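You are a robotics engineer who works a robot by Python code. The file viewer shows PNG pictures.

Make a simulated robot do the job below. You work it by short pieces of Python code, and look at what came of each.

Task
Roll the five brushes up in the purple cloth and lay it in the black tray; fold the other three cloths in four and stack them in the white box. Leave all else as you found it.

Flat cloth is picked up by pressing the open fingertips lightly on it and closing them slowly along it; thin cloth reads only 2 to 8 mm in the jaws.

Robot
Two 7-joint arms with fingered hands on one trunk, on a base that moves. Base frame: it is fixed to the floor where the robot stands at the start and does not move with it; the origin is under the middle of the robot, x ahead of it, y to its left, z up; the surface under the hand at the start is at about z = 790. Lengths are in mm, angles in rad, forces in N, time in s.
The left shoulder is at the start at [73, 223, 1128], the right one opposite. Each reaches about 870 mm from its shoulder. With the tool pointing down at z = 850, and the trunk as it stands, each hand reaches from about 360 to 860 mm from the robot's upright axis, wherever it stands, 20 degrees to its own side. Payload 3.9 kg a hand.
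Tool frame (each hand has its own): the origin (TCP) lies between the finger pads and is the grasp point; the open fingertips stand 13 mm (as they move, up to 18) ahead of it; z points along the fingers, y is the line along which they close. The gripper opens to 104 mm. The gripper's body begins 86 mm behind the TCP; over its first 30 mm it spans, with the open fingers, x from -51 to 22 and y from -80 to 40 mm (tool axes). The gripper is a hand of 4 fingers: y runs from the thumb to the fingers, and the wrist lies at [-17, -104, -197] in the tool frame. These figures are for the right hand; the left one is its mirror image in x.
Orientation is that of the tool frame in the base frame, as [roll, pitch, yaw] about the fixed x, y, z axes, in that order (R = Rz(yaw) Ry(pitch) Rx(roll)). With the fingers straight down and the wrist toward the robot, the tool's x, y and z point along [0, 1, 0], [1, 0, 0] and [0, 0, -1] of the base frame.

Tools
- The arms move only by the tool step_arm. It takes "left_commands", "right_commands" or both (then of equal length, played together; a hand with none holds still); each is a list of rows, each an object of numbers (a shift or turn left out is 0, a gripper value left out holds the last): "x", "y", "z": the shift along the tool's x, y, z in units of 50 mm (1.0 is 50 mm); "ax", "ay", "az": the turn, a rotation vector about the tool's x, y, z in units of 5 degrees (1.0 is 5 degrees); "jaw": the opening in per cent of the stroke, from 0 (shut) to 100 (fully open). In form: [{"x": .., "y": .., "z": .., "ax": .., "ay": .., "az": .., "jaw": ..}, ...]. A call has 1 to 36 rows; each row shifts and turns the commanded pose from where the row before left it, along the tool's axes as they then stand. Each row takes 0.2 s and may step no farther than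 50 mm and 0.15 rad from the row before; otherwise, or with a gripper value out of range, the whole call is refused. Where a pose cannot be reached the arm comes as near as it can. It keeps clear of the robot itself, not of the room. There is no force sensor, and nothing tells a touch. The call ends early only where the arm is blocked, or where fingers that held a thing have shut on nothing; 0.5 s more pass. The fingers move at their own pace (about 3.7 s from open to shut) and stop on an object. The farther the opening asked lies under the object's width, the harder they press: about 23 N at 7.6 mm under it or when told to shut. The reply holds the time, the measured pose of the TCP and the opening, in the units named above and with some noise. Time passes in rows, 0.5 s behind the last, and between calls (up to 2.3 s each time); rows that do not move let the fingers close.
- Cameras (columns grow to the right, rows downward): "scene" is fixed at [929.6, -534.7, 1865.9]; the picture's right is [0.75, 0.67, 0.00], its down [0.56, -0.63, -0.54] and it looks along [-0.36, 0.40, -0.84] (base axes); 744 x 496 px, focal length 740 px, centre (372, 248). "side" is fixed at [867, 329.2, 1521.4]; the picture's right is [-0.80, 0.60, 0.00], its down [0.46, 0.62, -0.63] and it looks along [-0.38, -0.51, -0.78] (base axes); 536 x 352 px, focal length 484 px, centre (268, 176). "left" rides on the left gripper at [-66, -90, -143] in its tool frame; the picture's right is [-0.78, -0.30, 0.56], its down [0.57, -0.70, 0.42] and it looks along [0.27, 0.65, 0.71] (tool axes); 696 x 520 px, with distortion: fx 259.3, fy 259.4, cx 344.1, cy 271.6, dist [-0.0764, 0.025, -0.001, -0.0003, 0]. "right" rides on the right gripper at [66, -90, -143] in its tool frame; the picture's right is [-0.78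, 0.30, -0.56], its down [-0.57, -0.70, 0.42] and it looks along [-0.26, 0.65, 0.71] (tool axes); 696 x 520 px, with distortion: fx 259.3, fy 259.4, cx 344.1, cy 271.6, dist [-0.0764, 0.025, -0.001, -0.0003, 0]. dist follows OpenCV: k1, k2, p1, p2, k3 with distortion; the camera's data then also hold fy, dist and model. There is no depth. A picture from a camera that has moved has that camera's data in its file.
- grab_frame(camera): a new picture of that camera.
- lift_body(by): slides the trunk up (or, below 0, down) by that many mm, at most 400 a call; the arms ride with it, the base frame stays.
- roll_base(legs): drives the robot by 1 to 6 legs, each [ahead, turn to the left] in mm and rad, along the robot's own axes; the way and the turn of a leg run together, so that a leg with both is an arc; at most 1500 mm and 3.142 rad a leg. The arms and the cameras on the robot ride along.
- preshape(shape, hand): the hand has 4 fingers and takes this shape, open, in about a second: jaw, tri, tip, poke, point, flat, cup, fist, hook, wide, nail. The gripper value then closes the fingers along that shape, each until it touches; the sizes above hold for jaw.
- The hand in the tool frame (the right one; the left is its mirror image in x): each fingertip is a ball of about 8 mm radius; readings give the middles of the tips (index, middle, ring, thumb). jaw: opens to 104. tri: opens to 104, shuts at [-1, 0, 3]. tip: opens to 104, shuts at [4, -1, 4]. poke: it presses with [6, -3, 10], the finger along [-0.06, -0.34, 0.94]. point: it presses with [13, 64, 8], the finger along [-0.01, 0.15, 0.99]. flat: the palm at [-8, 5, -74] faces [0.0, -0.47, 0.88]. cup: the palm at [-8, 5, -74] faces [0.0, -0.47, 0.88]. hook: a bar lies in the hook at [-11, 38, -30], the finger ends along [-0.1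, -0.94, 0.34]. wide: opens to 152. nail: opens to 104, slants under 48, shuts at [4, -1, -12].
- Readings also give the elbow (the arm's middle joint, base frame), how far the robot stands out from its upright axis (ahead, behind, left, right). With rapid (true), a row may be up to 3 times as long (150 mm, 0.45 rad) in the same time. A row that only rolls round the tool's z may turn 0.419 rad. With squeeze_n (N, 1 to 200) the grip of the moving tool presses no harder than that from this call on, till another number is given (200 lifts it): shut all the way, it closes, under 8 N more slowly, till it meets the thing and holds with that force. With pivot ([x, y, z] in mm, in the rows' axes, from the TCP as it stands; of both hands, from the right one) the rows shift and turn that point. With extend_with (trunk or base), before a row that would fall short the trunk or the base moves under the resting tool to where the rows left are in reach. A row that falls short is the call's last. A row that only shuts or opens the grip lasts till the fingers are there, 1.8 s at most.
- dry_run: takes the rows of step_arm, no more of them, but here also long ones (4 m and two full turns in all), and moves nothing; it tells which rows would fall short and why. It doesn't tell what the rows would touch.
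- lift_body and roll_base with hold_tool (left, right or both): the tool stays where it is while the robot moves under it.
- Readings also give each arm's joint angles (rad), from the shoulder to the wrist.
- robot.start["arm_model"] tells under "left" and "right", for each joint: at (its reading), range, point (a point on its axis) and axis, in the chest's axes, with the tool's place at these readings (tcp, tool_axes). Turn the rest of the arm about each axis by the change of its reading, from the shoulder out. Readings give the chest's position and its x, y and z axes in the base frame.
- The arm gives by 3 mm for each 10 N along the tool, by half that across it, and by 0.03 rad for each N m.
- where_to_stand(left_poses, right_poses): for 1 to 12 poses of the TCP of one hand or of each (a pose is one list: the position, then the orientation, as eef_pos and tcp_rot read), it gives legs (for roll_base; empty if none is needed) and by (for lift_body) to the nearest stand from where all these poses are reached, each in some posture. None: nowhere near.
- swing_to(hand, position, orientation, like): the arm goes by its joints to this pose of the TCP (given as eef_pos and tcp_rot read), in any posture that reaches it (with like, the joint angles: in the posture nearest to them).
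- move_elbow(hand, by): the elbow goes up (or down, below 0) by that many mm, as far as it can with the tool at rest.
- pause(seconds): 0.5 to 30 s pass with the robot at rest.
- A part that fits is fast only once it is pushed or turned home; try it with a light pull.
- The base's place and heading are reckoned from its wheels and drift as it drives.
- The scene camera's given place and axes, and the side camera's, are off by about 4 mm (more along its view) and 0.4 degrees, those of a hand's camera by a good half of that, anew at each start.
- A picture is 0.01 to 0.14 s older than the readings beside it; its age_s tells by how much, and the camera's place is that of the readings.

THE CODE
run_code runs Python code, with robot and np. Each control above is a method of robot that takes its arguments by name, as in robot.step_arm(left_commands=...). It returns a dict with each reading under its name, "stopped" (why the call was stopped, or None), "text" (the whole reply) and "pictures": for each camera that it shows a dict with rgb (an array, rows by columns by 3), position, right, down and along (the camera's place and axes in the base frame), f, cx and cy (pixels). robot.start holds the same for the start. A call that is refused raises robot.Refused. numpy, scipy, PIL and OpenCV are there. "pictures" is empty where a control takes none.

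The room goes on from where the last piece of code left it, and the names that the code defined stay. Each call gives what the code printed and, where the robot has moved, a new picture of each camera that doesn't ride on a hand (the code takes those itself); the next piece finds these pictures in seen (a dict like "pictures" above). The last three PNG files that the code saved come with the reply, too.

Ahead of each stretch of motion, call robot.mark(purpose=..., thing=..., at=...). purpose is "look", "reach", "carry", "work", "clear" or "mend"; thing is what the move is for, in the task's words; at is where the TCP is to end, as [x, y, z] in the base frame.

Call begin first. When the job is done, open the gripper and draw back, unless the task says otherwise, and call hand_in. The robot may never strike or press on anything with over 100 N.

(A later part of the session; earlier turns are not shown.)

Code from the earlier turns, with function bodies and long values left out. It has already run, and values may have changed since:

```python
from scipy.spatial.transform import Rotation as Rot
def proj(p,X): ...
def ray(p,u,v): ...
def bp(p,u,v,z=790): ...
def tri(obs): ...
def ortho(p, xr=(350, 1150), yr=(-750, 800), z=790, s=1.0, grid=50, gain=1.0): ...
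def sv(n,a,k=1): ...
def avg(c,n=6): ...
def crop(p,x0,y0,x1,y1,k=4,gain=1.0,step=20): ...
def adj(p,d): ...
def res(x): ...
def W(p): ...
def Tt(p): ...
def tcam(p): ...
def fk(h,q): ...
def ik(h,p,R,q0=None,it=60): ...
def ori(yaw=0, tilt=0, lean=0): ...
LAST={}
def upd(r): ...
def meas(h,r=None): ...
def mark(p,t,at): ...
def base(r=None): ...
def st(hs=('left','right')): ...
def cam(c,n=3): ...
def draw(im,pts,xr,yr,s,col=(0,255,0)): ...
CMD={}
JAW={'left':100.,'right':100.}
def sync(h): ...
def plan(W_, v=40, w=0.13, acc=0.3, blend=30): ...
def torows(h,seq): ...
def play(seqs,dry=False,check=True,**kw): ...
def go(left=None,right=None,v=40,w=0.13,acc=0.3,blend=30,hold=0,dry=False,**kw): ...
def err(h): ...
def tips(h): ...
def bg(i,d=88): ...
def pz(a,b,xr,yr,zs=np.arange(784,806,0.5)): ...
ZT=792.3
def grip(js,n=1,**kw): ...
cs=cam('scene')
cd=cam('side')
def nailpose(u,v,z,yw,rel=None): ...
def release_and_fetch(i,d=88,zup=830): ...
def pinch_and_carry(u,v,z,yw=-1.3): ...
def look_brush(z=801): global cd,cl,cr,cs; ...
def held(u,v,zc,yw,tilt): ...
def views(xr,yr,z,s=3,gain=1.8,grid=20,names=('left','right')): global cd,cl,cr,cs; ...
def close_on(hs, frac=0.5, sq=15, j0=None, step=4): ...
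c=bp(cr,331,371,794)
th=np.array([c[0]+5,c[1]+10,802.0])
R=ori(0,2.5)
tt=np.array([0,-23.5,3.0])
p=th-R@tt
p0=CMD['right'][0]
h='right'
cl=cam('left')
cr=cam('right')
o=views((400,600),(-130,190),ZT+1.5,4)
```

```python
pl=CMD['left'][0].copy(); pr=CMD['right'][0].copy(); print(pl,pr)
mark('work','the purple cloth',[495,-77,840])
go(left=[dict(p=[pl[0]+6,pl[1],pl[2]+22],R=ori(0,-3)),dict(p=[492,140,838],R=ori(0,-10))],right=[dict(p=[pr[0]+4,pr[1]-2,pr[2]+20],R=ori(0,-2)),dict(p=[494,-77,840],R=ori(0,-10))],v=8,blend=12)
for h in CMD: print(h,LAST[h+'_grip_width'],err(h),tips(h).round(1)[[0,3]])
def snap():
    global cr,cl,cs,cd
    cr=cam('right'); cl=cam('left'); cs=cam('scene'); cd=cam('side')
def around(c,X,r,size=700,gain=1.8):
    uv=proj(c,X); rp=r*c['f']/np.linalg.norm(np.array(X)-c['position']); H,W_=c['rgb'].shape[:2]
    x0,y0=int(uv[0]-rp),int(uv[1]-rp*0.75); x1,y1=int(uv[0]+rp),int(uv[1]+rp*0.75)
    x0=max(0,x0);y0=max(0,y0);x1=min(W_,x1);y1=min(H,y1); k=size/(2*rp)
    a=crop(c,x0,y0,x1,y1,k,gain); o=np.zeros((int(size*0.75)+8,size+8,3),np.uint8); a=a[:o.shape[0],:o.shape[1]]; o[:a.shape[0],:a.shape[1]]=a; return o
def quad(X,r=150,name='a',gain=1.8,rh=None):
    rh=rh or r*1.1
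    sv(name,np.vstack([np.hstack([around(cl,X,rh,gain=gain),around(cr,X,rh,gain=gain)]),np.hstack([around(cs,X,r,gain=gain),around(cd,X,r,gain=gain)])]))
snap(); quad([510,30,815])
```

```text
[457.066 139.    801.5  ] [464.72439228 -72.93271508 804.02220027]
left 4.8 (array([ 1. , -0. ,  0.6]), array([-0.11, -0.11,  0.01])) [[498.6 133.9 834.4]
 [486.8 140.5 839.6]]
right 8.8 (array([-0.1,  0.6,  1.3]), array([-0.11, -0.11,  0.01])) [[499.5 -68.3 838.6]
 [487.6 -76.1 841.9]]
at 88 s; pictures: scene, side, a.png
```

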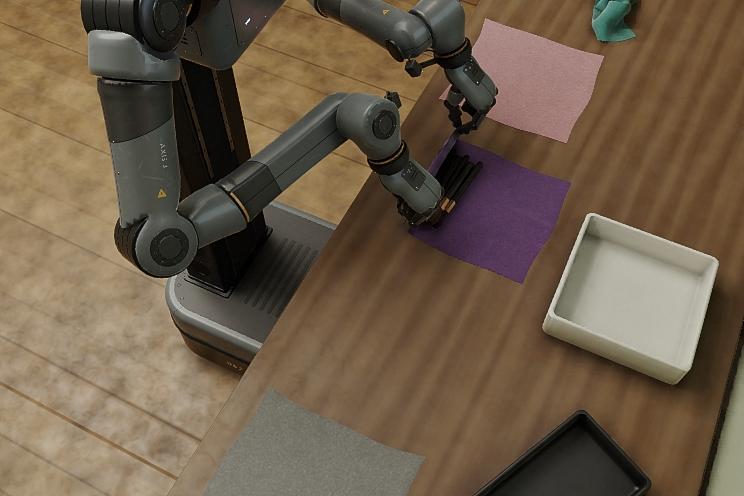

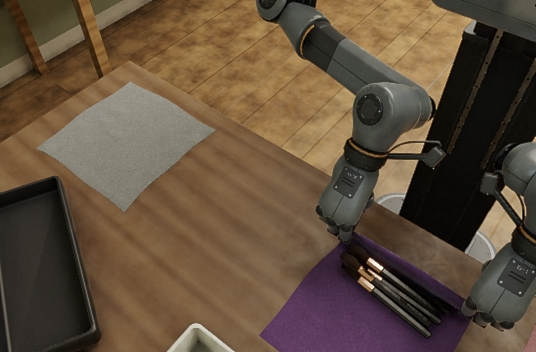

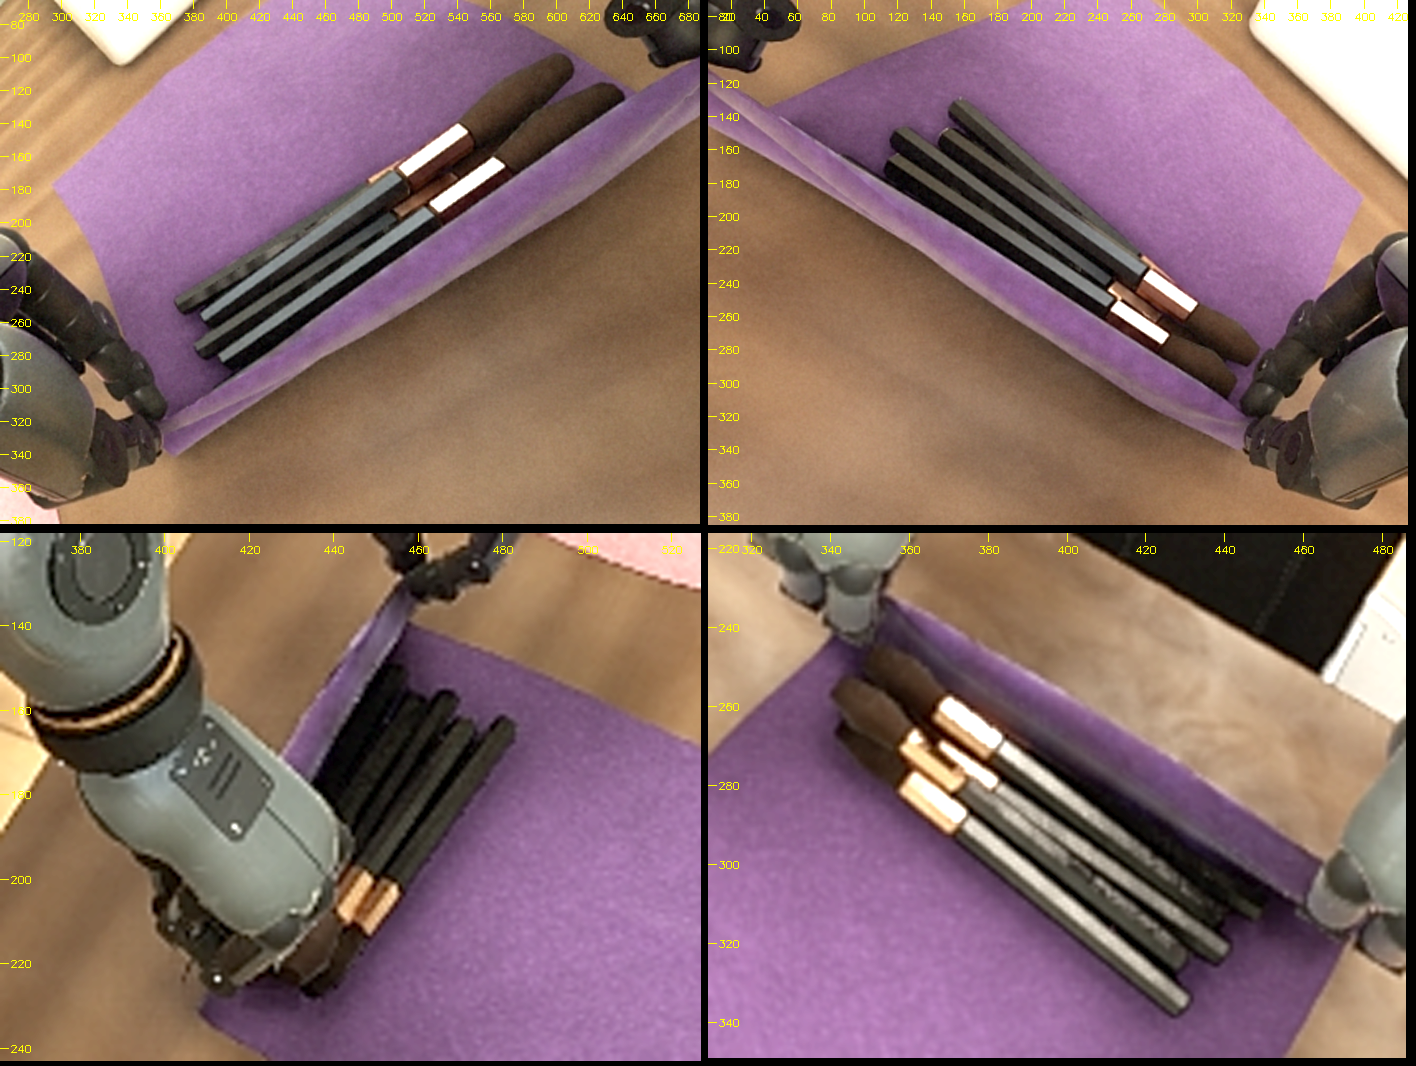

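```python
mark('work','the purple cloth',[560,-80,834])
go(left=[dict(p=[528,141,838],R=ori(0,-15)),dict(p=[558,141,824],R=ori(0,-22))],right=[dict(p=[530,-79,844],R=ori(0,-15)),dict(p=[560,-80,834],R=ori(0,-22))],v=8,blend=15)
for h in CMD: print(h,LAST[h+'_grip_width'],err(h),tips(h).round(1)[[0,3]])
snap(); quad([550,30,815])
sv('c',np.hstack([ortho(c,(460,740),(-120,180),810,2.5,20,2.2) for c in(cs,cd)]))
```

```text
left 4.8 (array([ 0.9, -1. ,  1. ]), array([-0.  ,  0.32,  0.01])) [[563.5 133.9 819.7]
 [553.1 140.5 827.3]]
right 8.8 (array([-0.1,  0.5,  1.4]), array([ 0.17, -0.02, -0.05])) [[564.7 -71.3 831.6]
 [553.8 -79.2 837.3]]
at 91 s; pictures: scene, side, a.png, c.png
```

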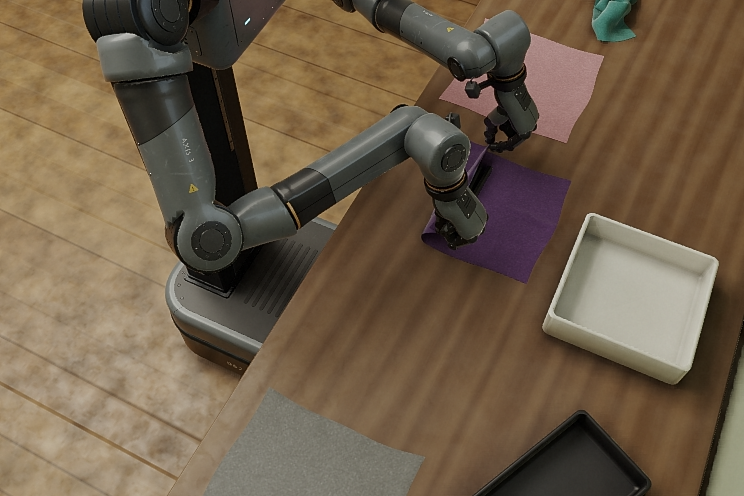

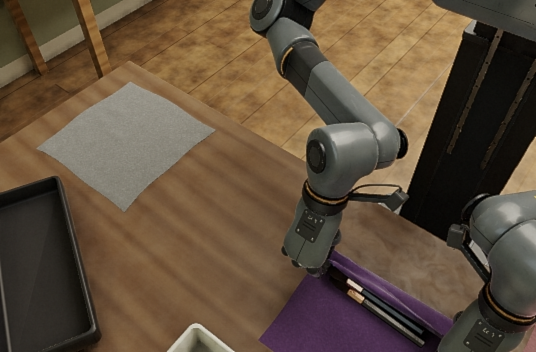

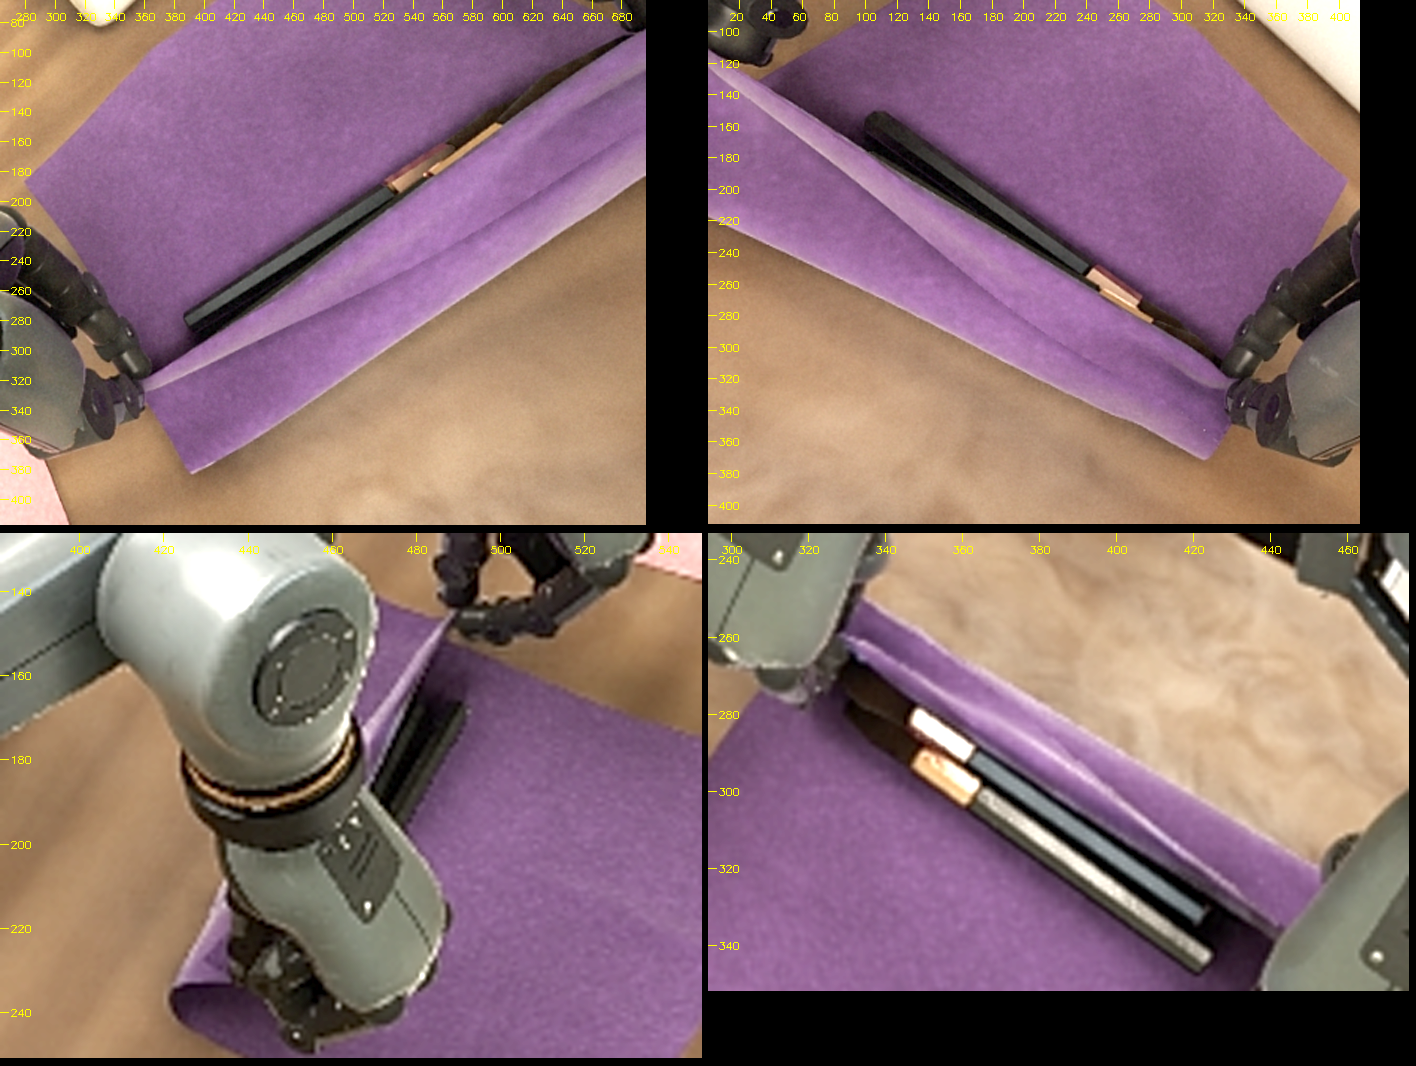

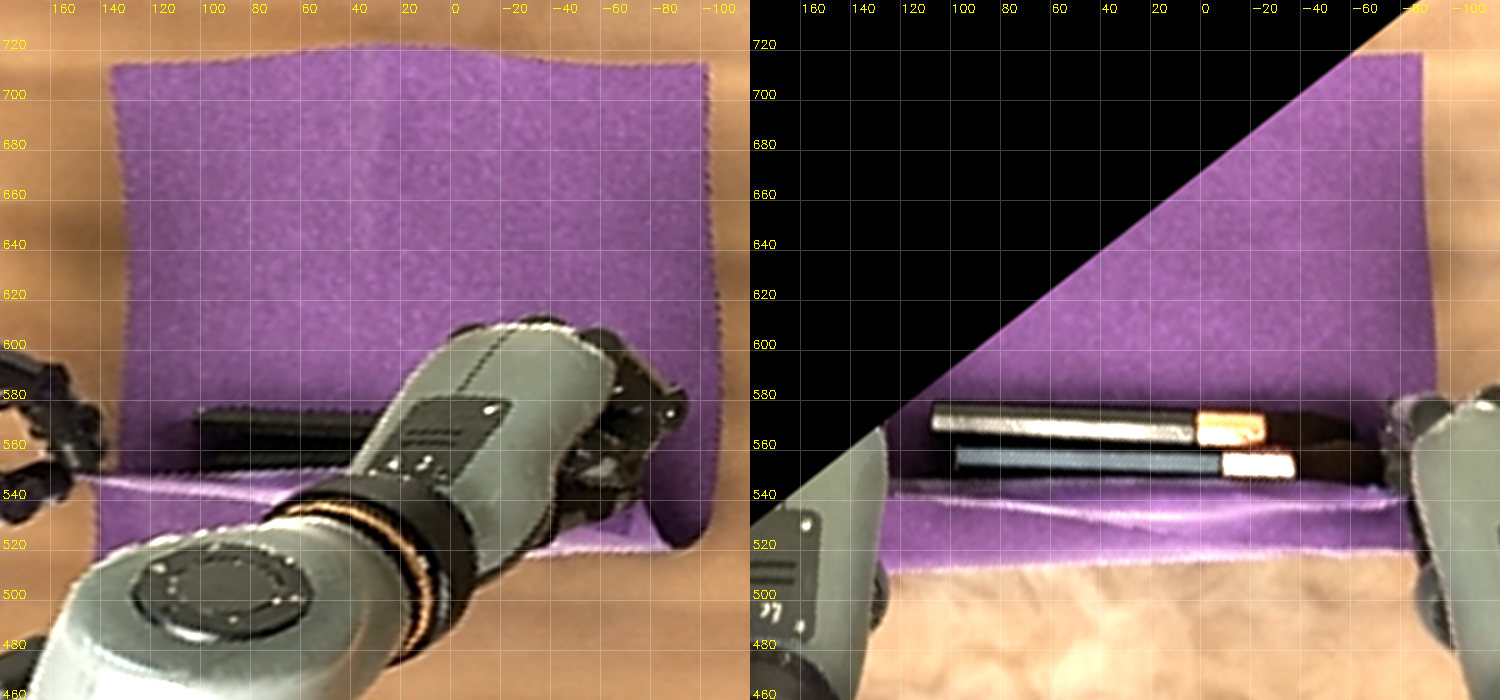

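```python
mark('work','the purple cloth',[570,-81,828])
go(left=[dict(p=[575,141,815],R=ori(0,-25))],right=[dict(p=[570,-81,828],R=ori(0,-25))],v=6)
mark('clear','the purple cloth',[600,-85,865])
go(left=[dict(p=[590,141,812],jaw=30,v=4,r=5),dict(p=[605,143,822],v=6,r=8),dict(p=[600,146,862],R=ori(0,-10))],right=[dict(p=[585,-81,825],jaw=30),dict(p=[602,-83,832]),dict(p=[600,-86,865],R=ori(0,-10))],v=14)
snap(); quad([560,30,815])
sv('c',np.hstack([ortho(c,(460,740),(-120,180),810,2.5,20,2.2) for c in(cs,cd)]))
```

```text
at 95 s; pictures: scene, side, a.png, c.png
```

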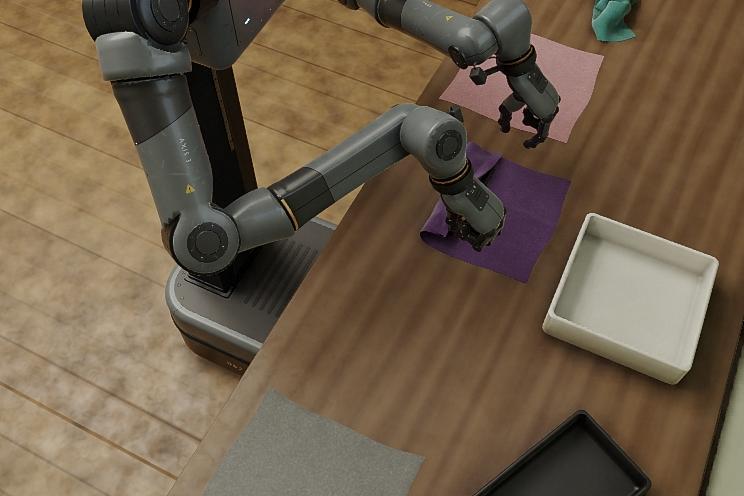

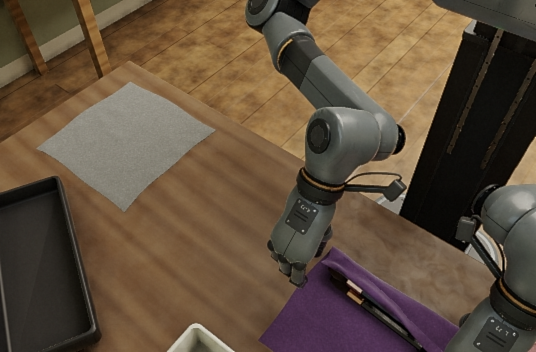

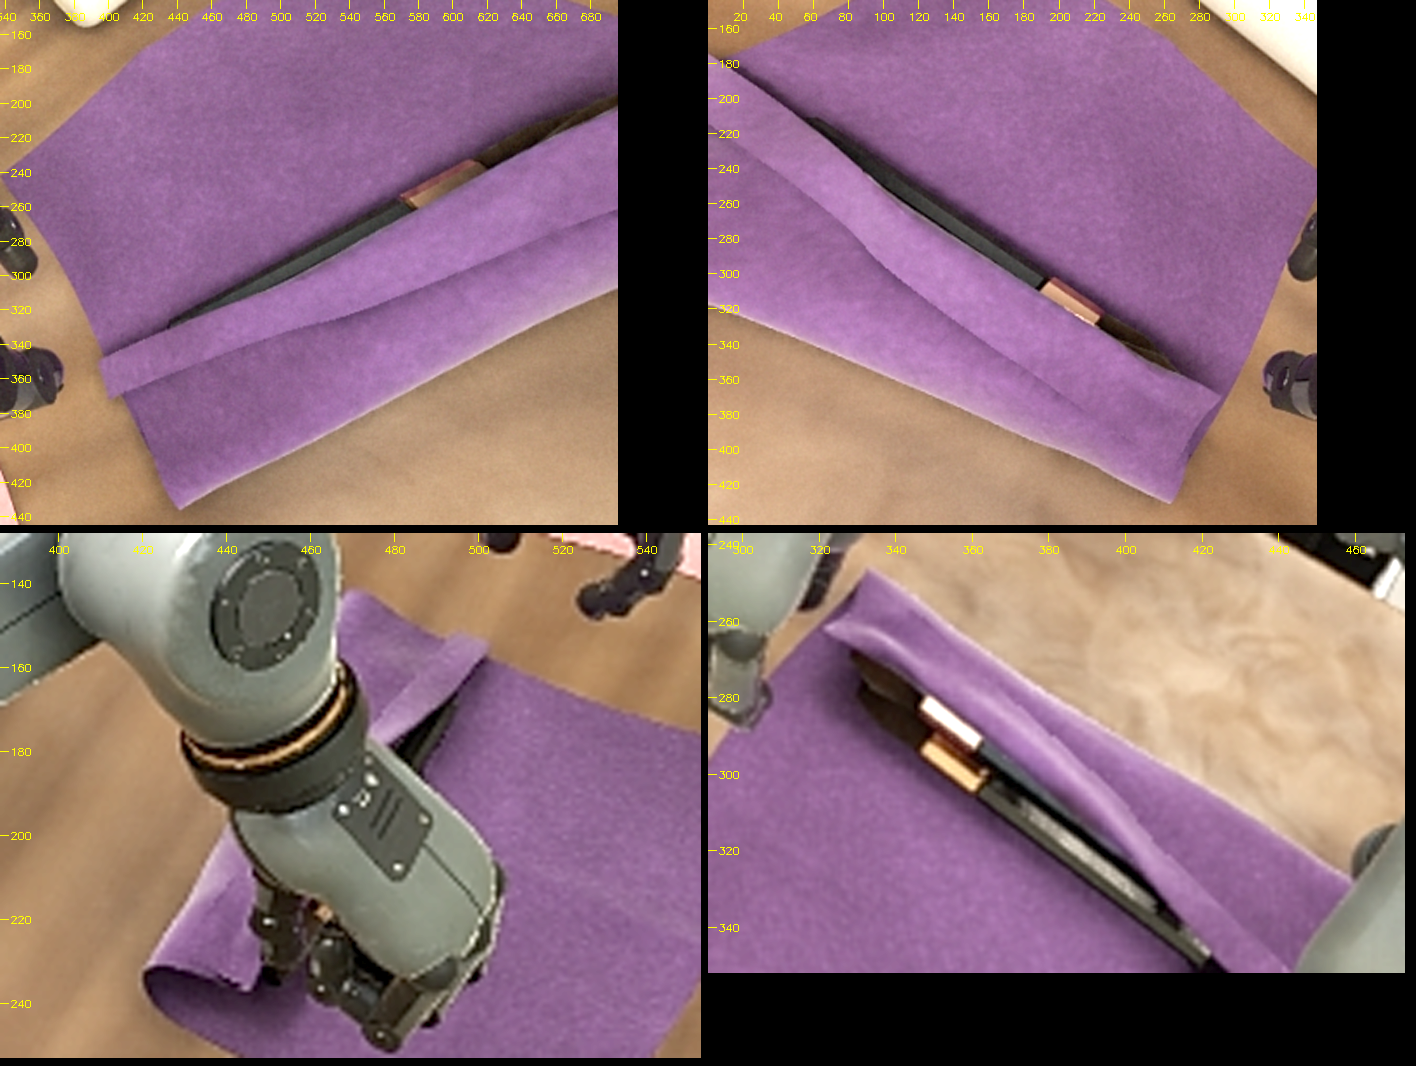

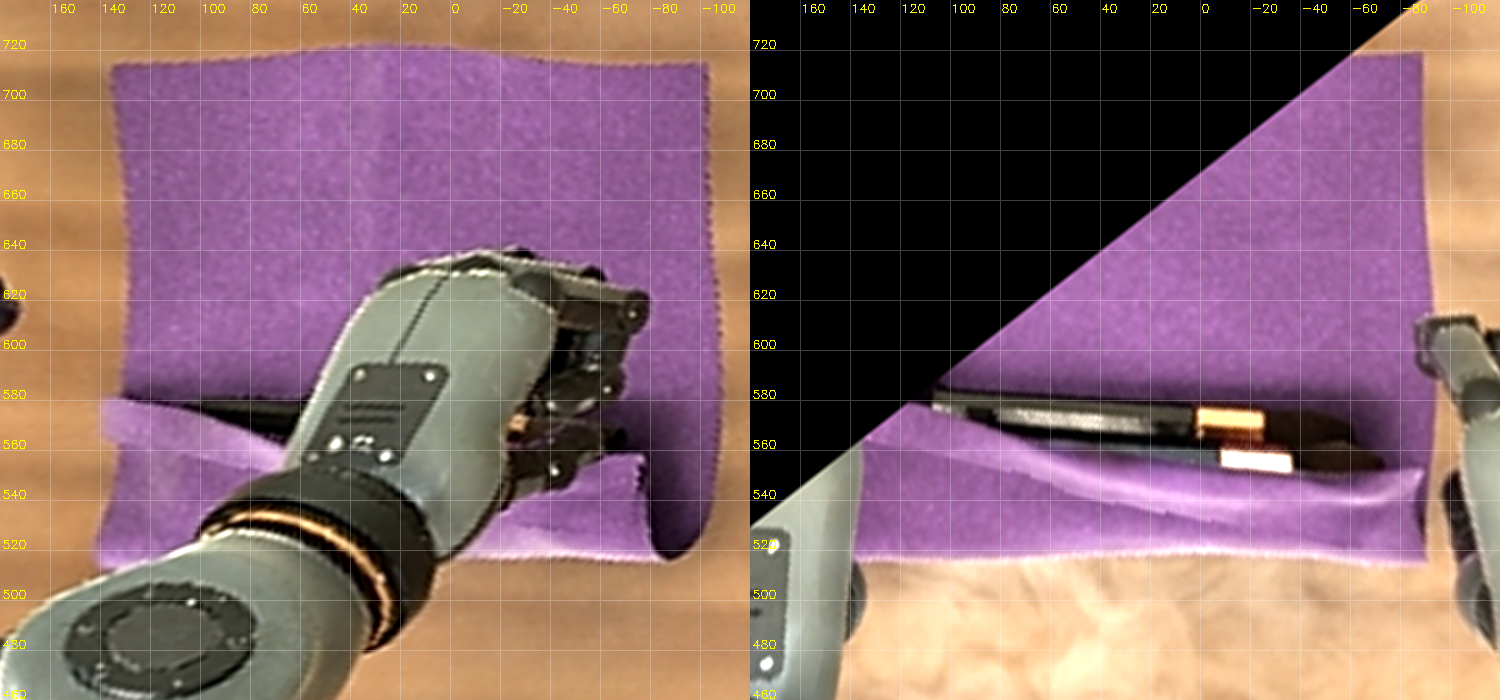

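```python
o=views((480,640),(-110,170),812,4,names=('left','right')); sv('b',np.vstack(o))
mark('reach','the purple cloth',[552,33,850])
upd(robot.preshape(shape='jaw',hand='right')); JAW['right']=100.
go(left=[dict(p=[570,300,890],R=ori(0,0))],right=[dict(p=[554,33,850],R=ori(-2,0),jaw=80)],v=30)
st(); print(LAST['right_fingertips'],tips('right').round(1))
# how far can the hand be turned about the bundle?
C=np.array([542,33,830.])
for ph in(-50,-65,-80):
    s=plan({'right':[dict(p=[545,33,810]),dict(p=C,R=ori(-2,ph))]},v=20,w=0.13); print(ph); play(s,dry=True)
snap(); quad([550,30,815])
im=ortho(cr,(480,640),(-110,170),803,4,20,2.0); sv('c',draw(im,tips('right'),(480,640),(-110,170),4))
```

```text
left [570.3 300.1 890.8] rot [0.1 0.3 0. ] w 31.7 tip q [-0.18  0.43 -0.1   2.17  0.27 -1.28  0.26]
right [554.4  33.2 851.4] rot [-0.1 -0.  -1.9] w 80.7 jaw q [ 0.45  0.37 -1.19  1.86 -0.09 -1.53  1.39]
t 97.8 base [ 9.8361e+01 -1.2601e+01  1.9000e-02] chest z 1257.7 stopped None
[[11.0, 49.1, 4.7], [-11.3, 49.0, 3.4], [-34.6, 49.7, -0.1], [0.2, -49.9, 1.4]] [[603.9  42.5 846.7]
 [603.   20.2 848.1]
 [602.9  -3.1 851.6]
 [504.5  35.1 850. ]]
-50
DRY 11 rows: every row is in reach
-65
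DRY 13 rows: every row is in reach
-80
DRY 15 rows: every row is in reach
at 98 s; pictures: scene, side, b.png, a.png, c.png
```

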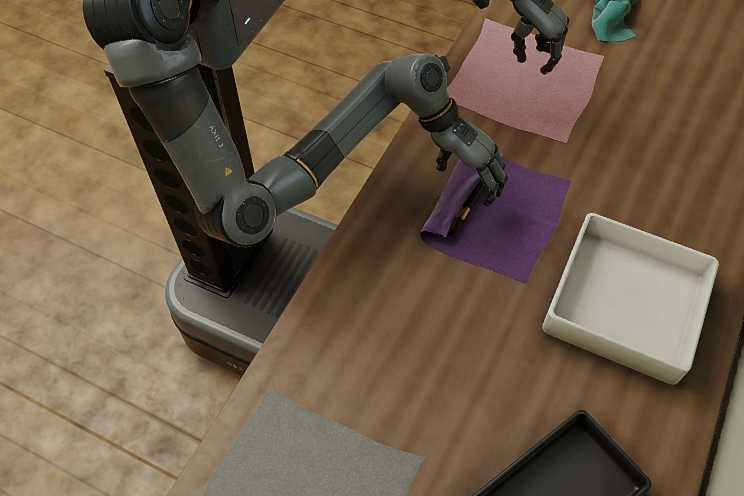

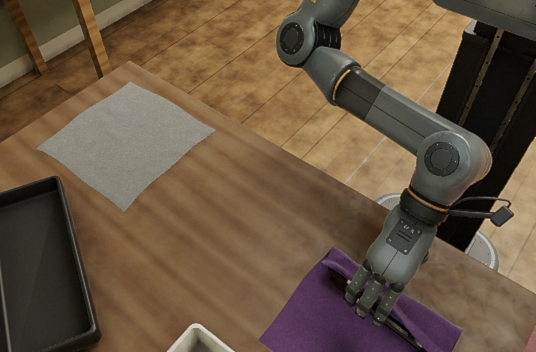

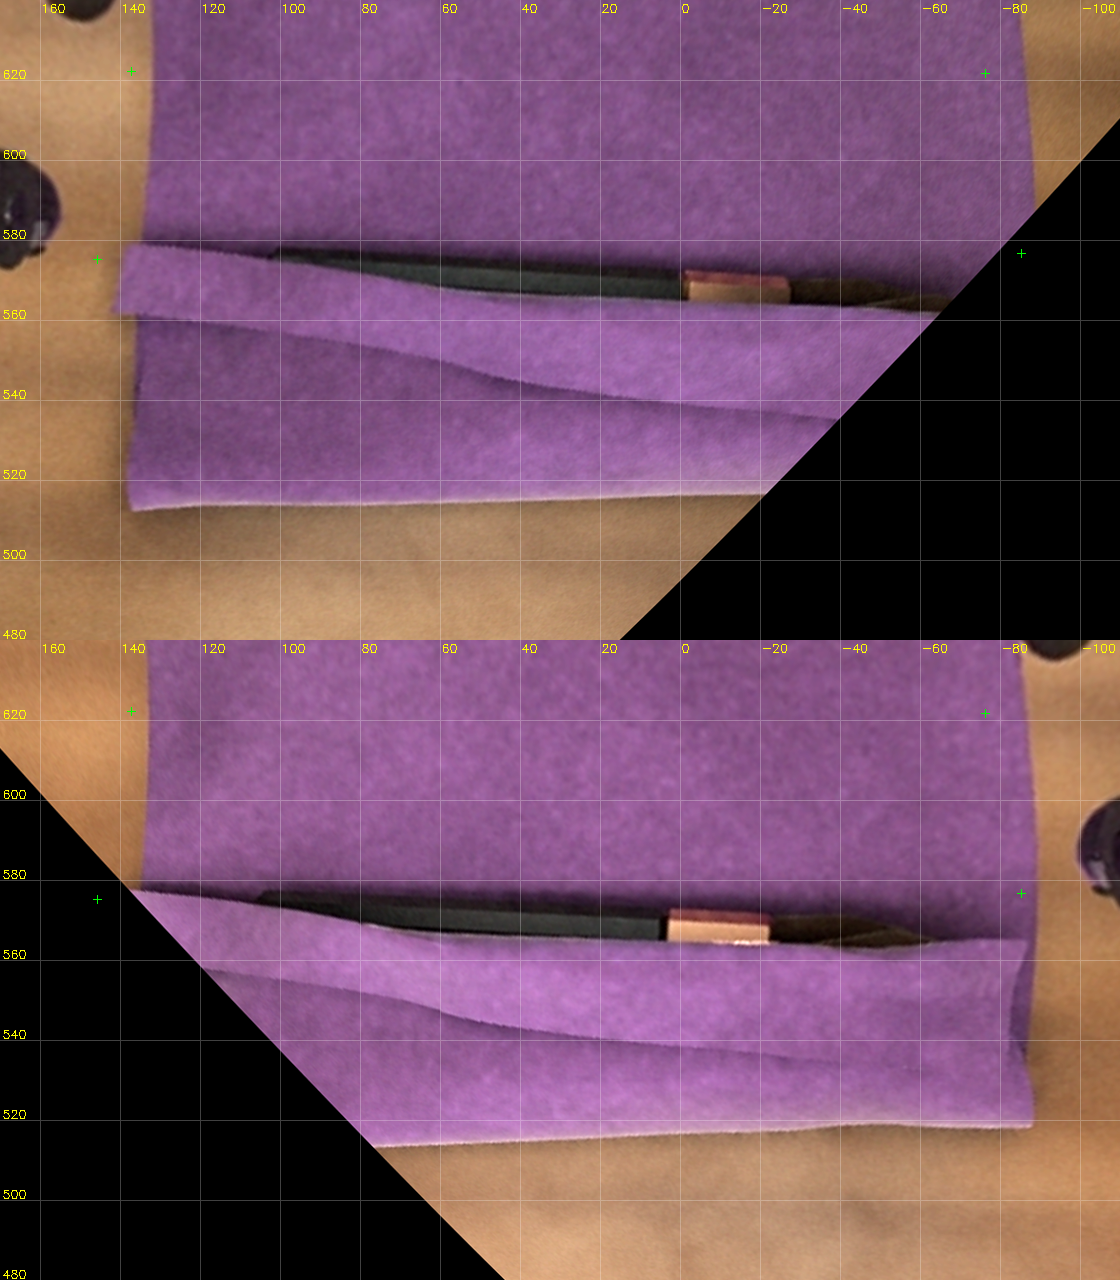

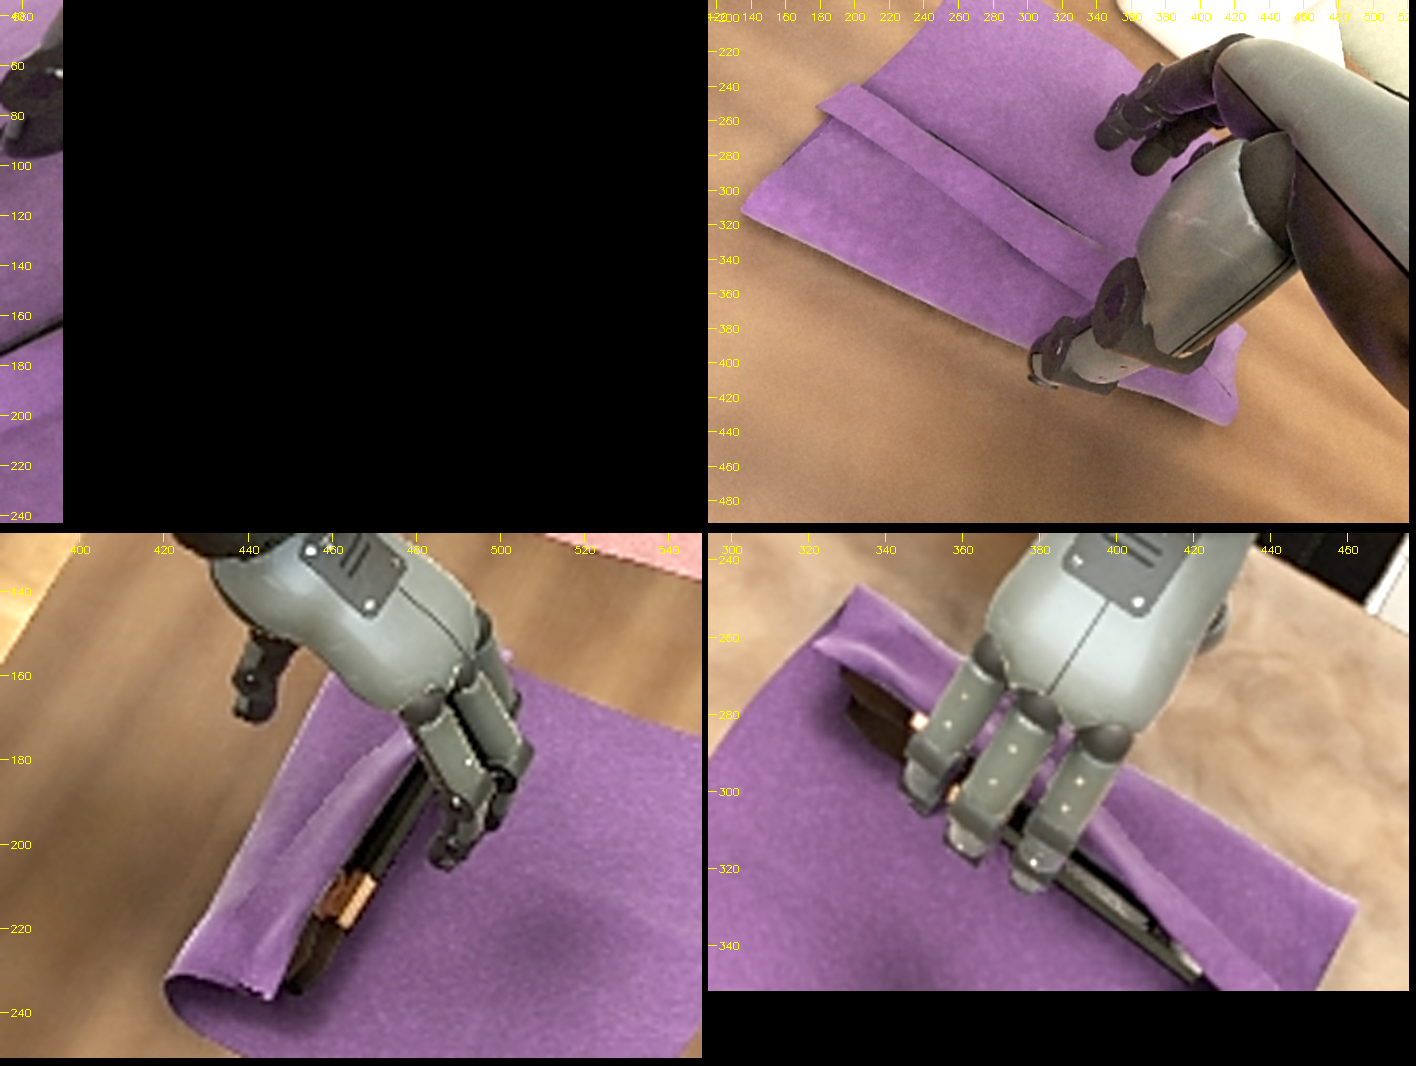

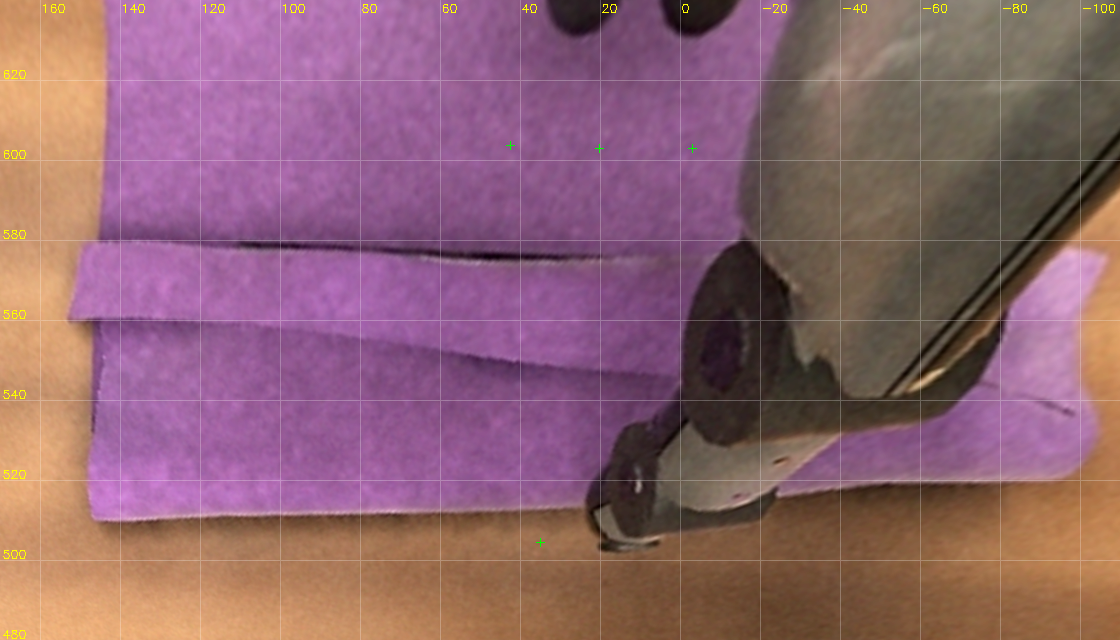

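```python
mark('reach','the purple cloth',[541,33,808.5])
go(right=[dict(p=[549,33,825],R=ori(-1,2),r=5),dict(p=[548,33,808.5],v=7)],v=14)
p,R=CMD['right']; seq=[]
for k,j in enumerate([75,70,65,60,55,50,45,40,35,30,0,0,0]):
    seq.append((p+[-min(7,0.8*(k+1)),0,0],R,j))
r=play({'right':seq},squeeze_n=8)
st(['right']); print(err('right'),LAST['right_fingertips'])
snap(); cl=cr; quad([545,30,812])
```

```text
right [540.8  33.6 811.2] rot [ 0.1 -2.1 -1.1] w 36.1 jaw q [ 0.4   0.38 -1.25  1.79 -0.2  -1.42  1.45]
t 104.2 base [ 9.8361e+01 -1.2601e+01  1.9000e-02] chest z 1257.7 stopped None
(array([-0.2,  0.6,  2.7]), array([ 0.11, -0.1 , -0.08])) [[9.4, 25.8, 4.0], [-11.3, 28.2, 4.1], [-32.3, 27.4, -0.3], [0.4, -24.0, 1.7]]
at 105 s; pictures: scene, side, a.png
```

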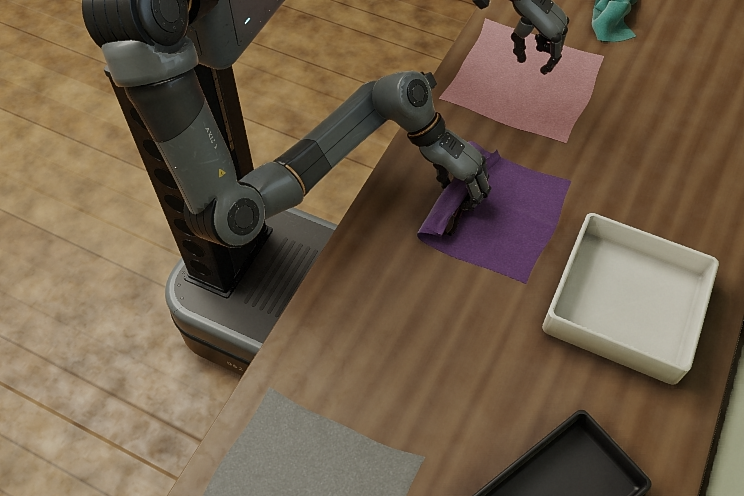

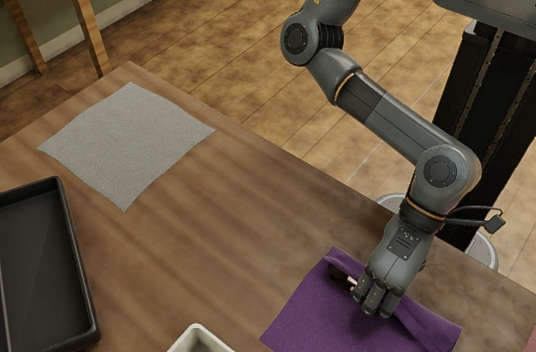

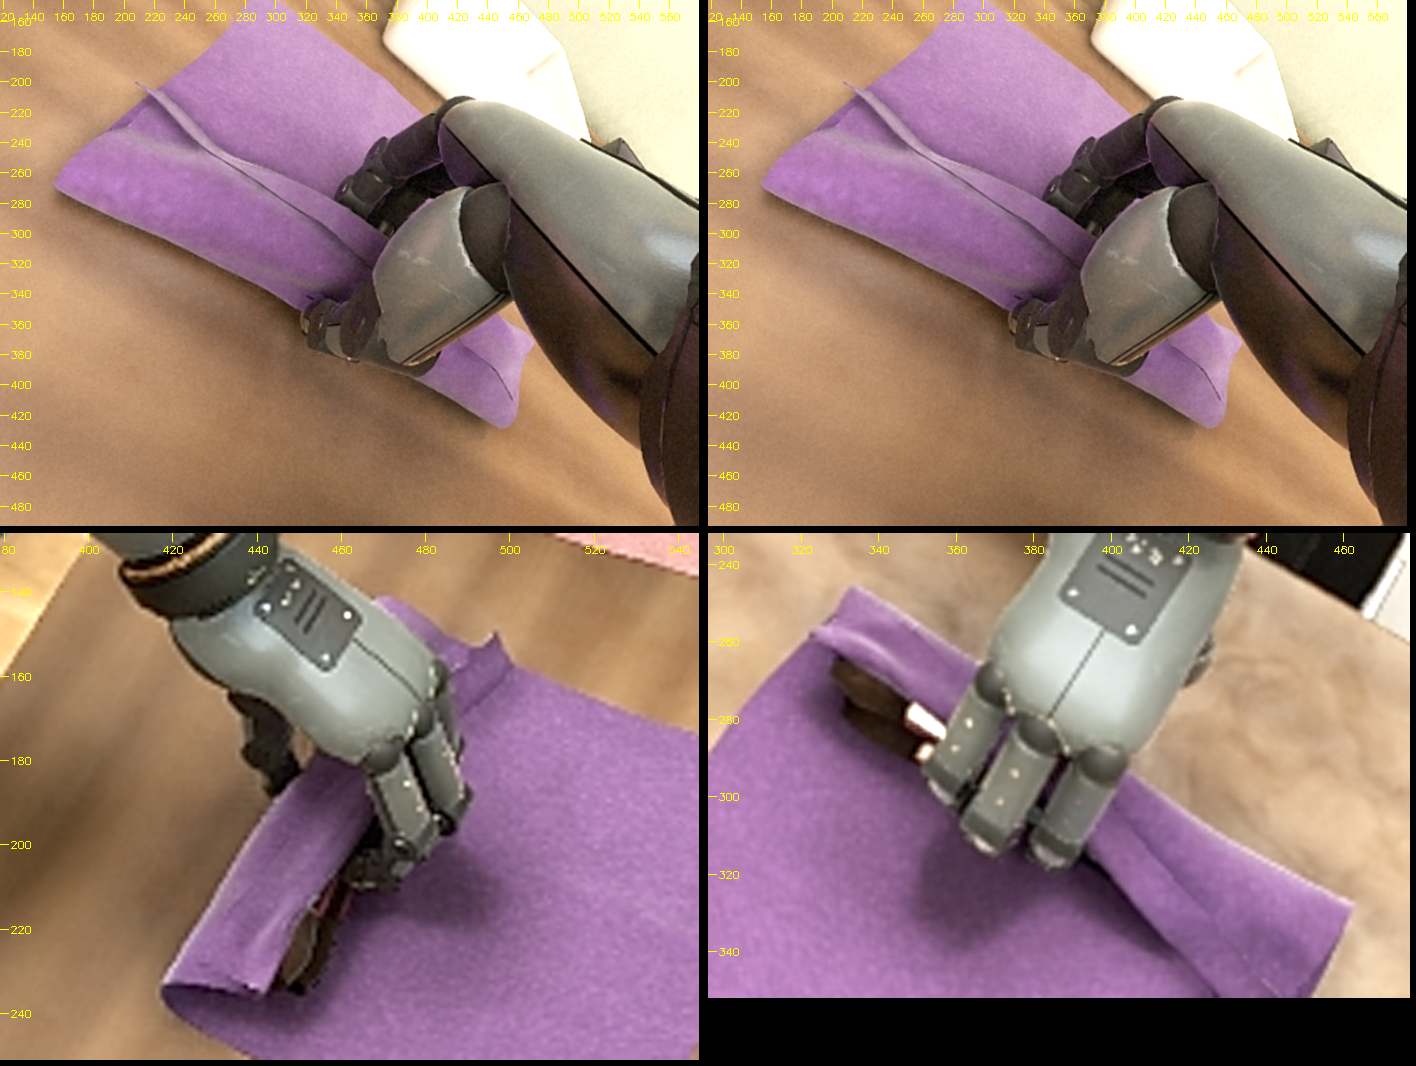

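```python
p,R=meas('right')
for n,o in {'midMCP':[(cs,481.7,170.3),(cd,381.9,279)],'midPIP':[(cs,488.8,190),(cd,369.7,310)],'ringMCP':[(cs,472.2,178.6),(cd,369,271.3)],'ringPIP':[(cs,478.2,200),(cd,358.1,297.1)]}.items():
    X,e=tri(o); print(n,(R.T@(X-p)).round(1),e)
# index finger in the hand camera, taken in its plane x=+10
def inplane(c,u,v,h,x):
    p,R=meas(h); o=R.T@(c['position']-p); d=R.T@ray(c,u,v); return o+d*(x-o[0])/d[0]
sv('a',crop(cr,300,190,460,400,5,2.5)); sv('b',crop(cs,420,130,520,250,8,2.0))
for n,(u,v) in {'DIPpin':(341,272),'PIPpin':(365,244)}.items(): print(n,inplane(cr,u,v,'right',19).round(1))
print(tips('right').round(1))
```

```text
midMCP [-17.8  36.7 -90.4] [3.6, 3.6]
midPIP [-11.6  55.  -35.6] [0.0, 0.0]
ringMCP [-38.4  30.9 -84.3] [0.6, 0.6]
ringPIP [-36.4  46.1 -31.4] [0.0, 0.0]
DIPpin [19.  29.2 -8.5]
PIPpin [ 19.   43.2 -31. ]
[[5.669e+02 4.250e+01 8.082e+02]
 [5.689e+02 2.180e+01 8.081e+02]
 [5.676e+02 8.000e-01 8.124e+02]
 [5.169e+02 3.440e+01 8.086e+02]]
at 105 s; pictures: a.png, b.png
```

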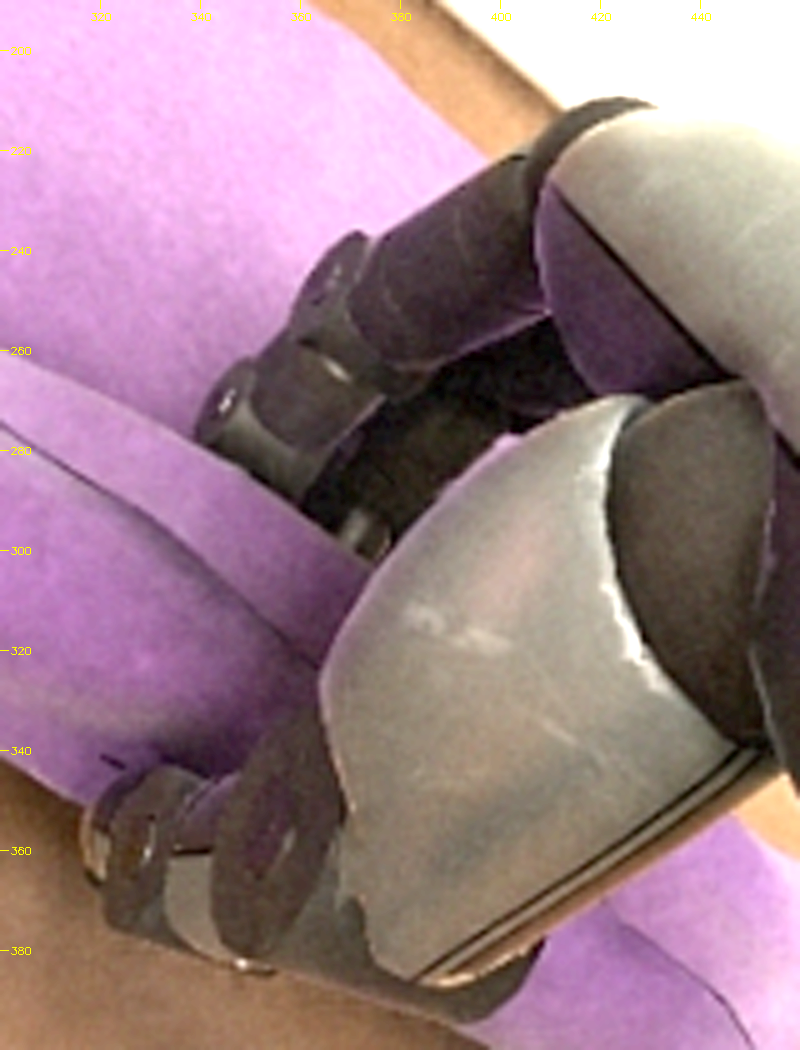

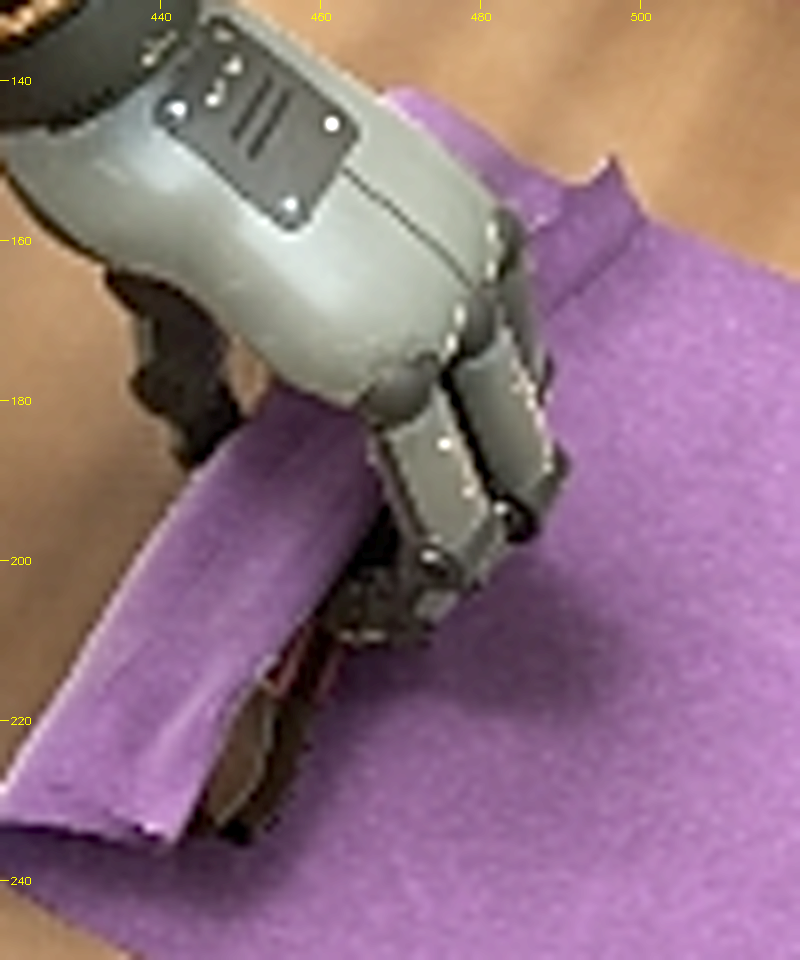

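```python
YW=-1.0
def Rt(ph): return Rot.from_euler('z',YW,degrees=True).as_matrix()@ori(0,ph)
def ftip(u,z,ph,w,v=33):   # pose with the front fingertips' centre at (u,z)
    R=Rt(ph); p=np.array([u,v,z])-R@np.array([0,w/2+9,4.0]); return p,R
def ease(n): 
    t=np.linspace(0,1,n+1)[1:]; return t*t*(3-2*t)*0.6+t*0.4
seq=[]
for t in ease(13):
    ph=2-64*t; p,R=ftip(568+6*t,np.interp(t,[0,.35,1],[805.6,803.8,804.5]),ph,36); seq.append((p,R,0))
mark('work','the purple cloth',seq[-1][0])
play({'right':seq})
st(['right']); print(err('right'),LAST['right_fingertips'],tips('right').round(1), LAST['right_elbow'])
def trio(X,r=140,name='a',h='right',gain=1.8):
    global cs,cd,cr,cl
    snap(); c=cr if h=='right' else cl
    sv(name,np.vstack([np.hstack([around(c,X,r*1.1,gain=gain),around(cl if h=='right' else cr,X,r*1.6,gain=gain) if np.isfinite(proj(cl if h=='right' else cr,X)).all() and 0<proj(cl if h=='right' else cr,X)[0]<696 and 0<proj(cl if h=='right' else cr,X)[1]<520 else np.zeros((533,708,3),np.uint8)]),np.hstack([around(cs,X,r,gain=gain),around(cd,X,r,gain=gain)])]))
trio([565,25,815])
```

```text
right [564.6  33.5 831.9] rot [ 0.2 62.  -0.7] w 18.7 jaw q [ 0.93  0.12 -0.97  0.97  1.19 -1.72  0.93]
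t 108.0 base [ 9.8361e+01 -1.2601e+01  1.9000e-02] chest z 1257.6 stopped None
(array([-0.3,  0.4,  1.7]), array([0.12, 0.03, 0.09])) [[7.0, 14.6, 2.9], [-11.2, 17.8, 2.9], [-31.1, 22.6, -0.3], [-0.6, -11.0, 0.4]] [[569.   40.5 817.7]
 [570.2  22.3 814.8]
 [574.9   2.3 812. ]
 [559.   33.  841.4]] [458.0, -82.0, 1097.1]
at 109 s; pictures: scene, side, a.png
```

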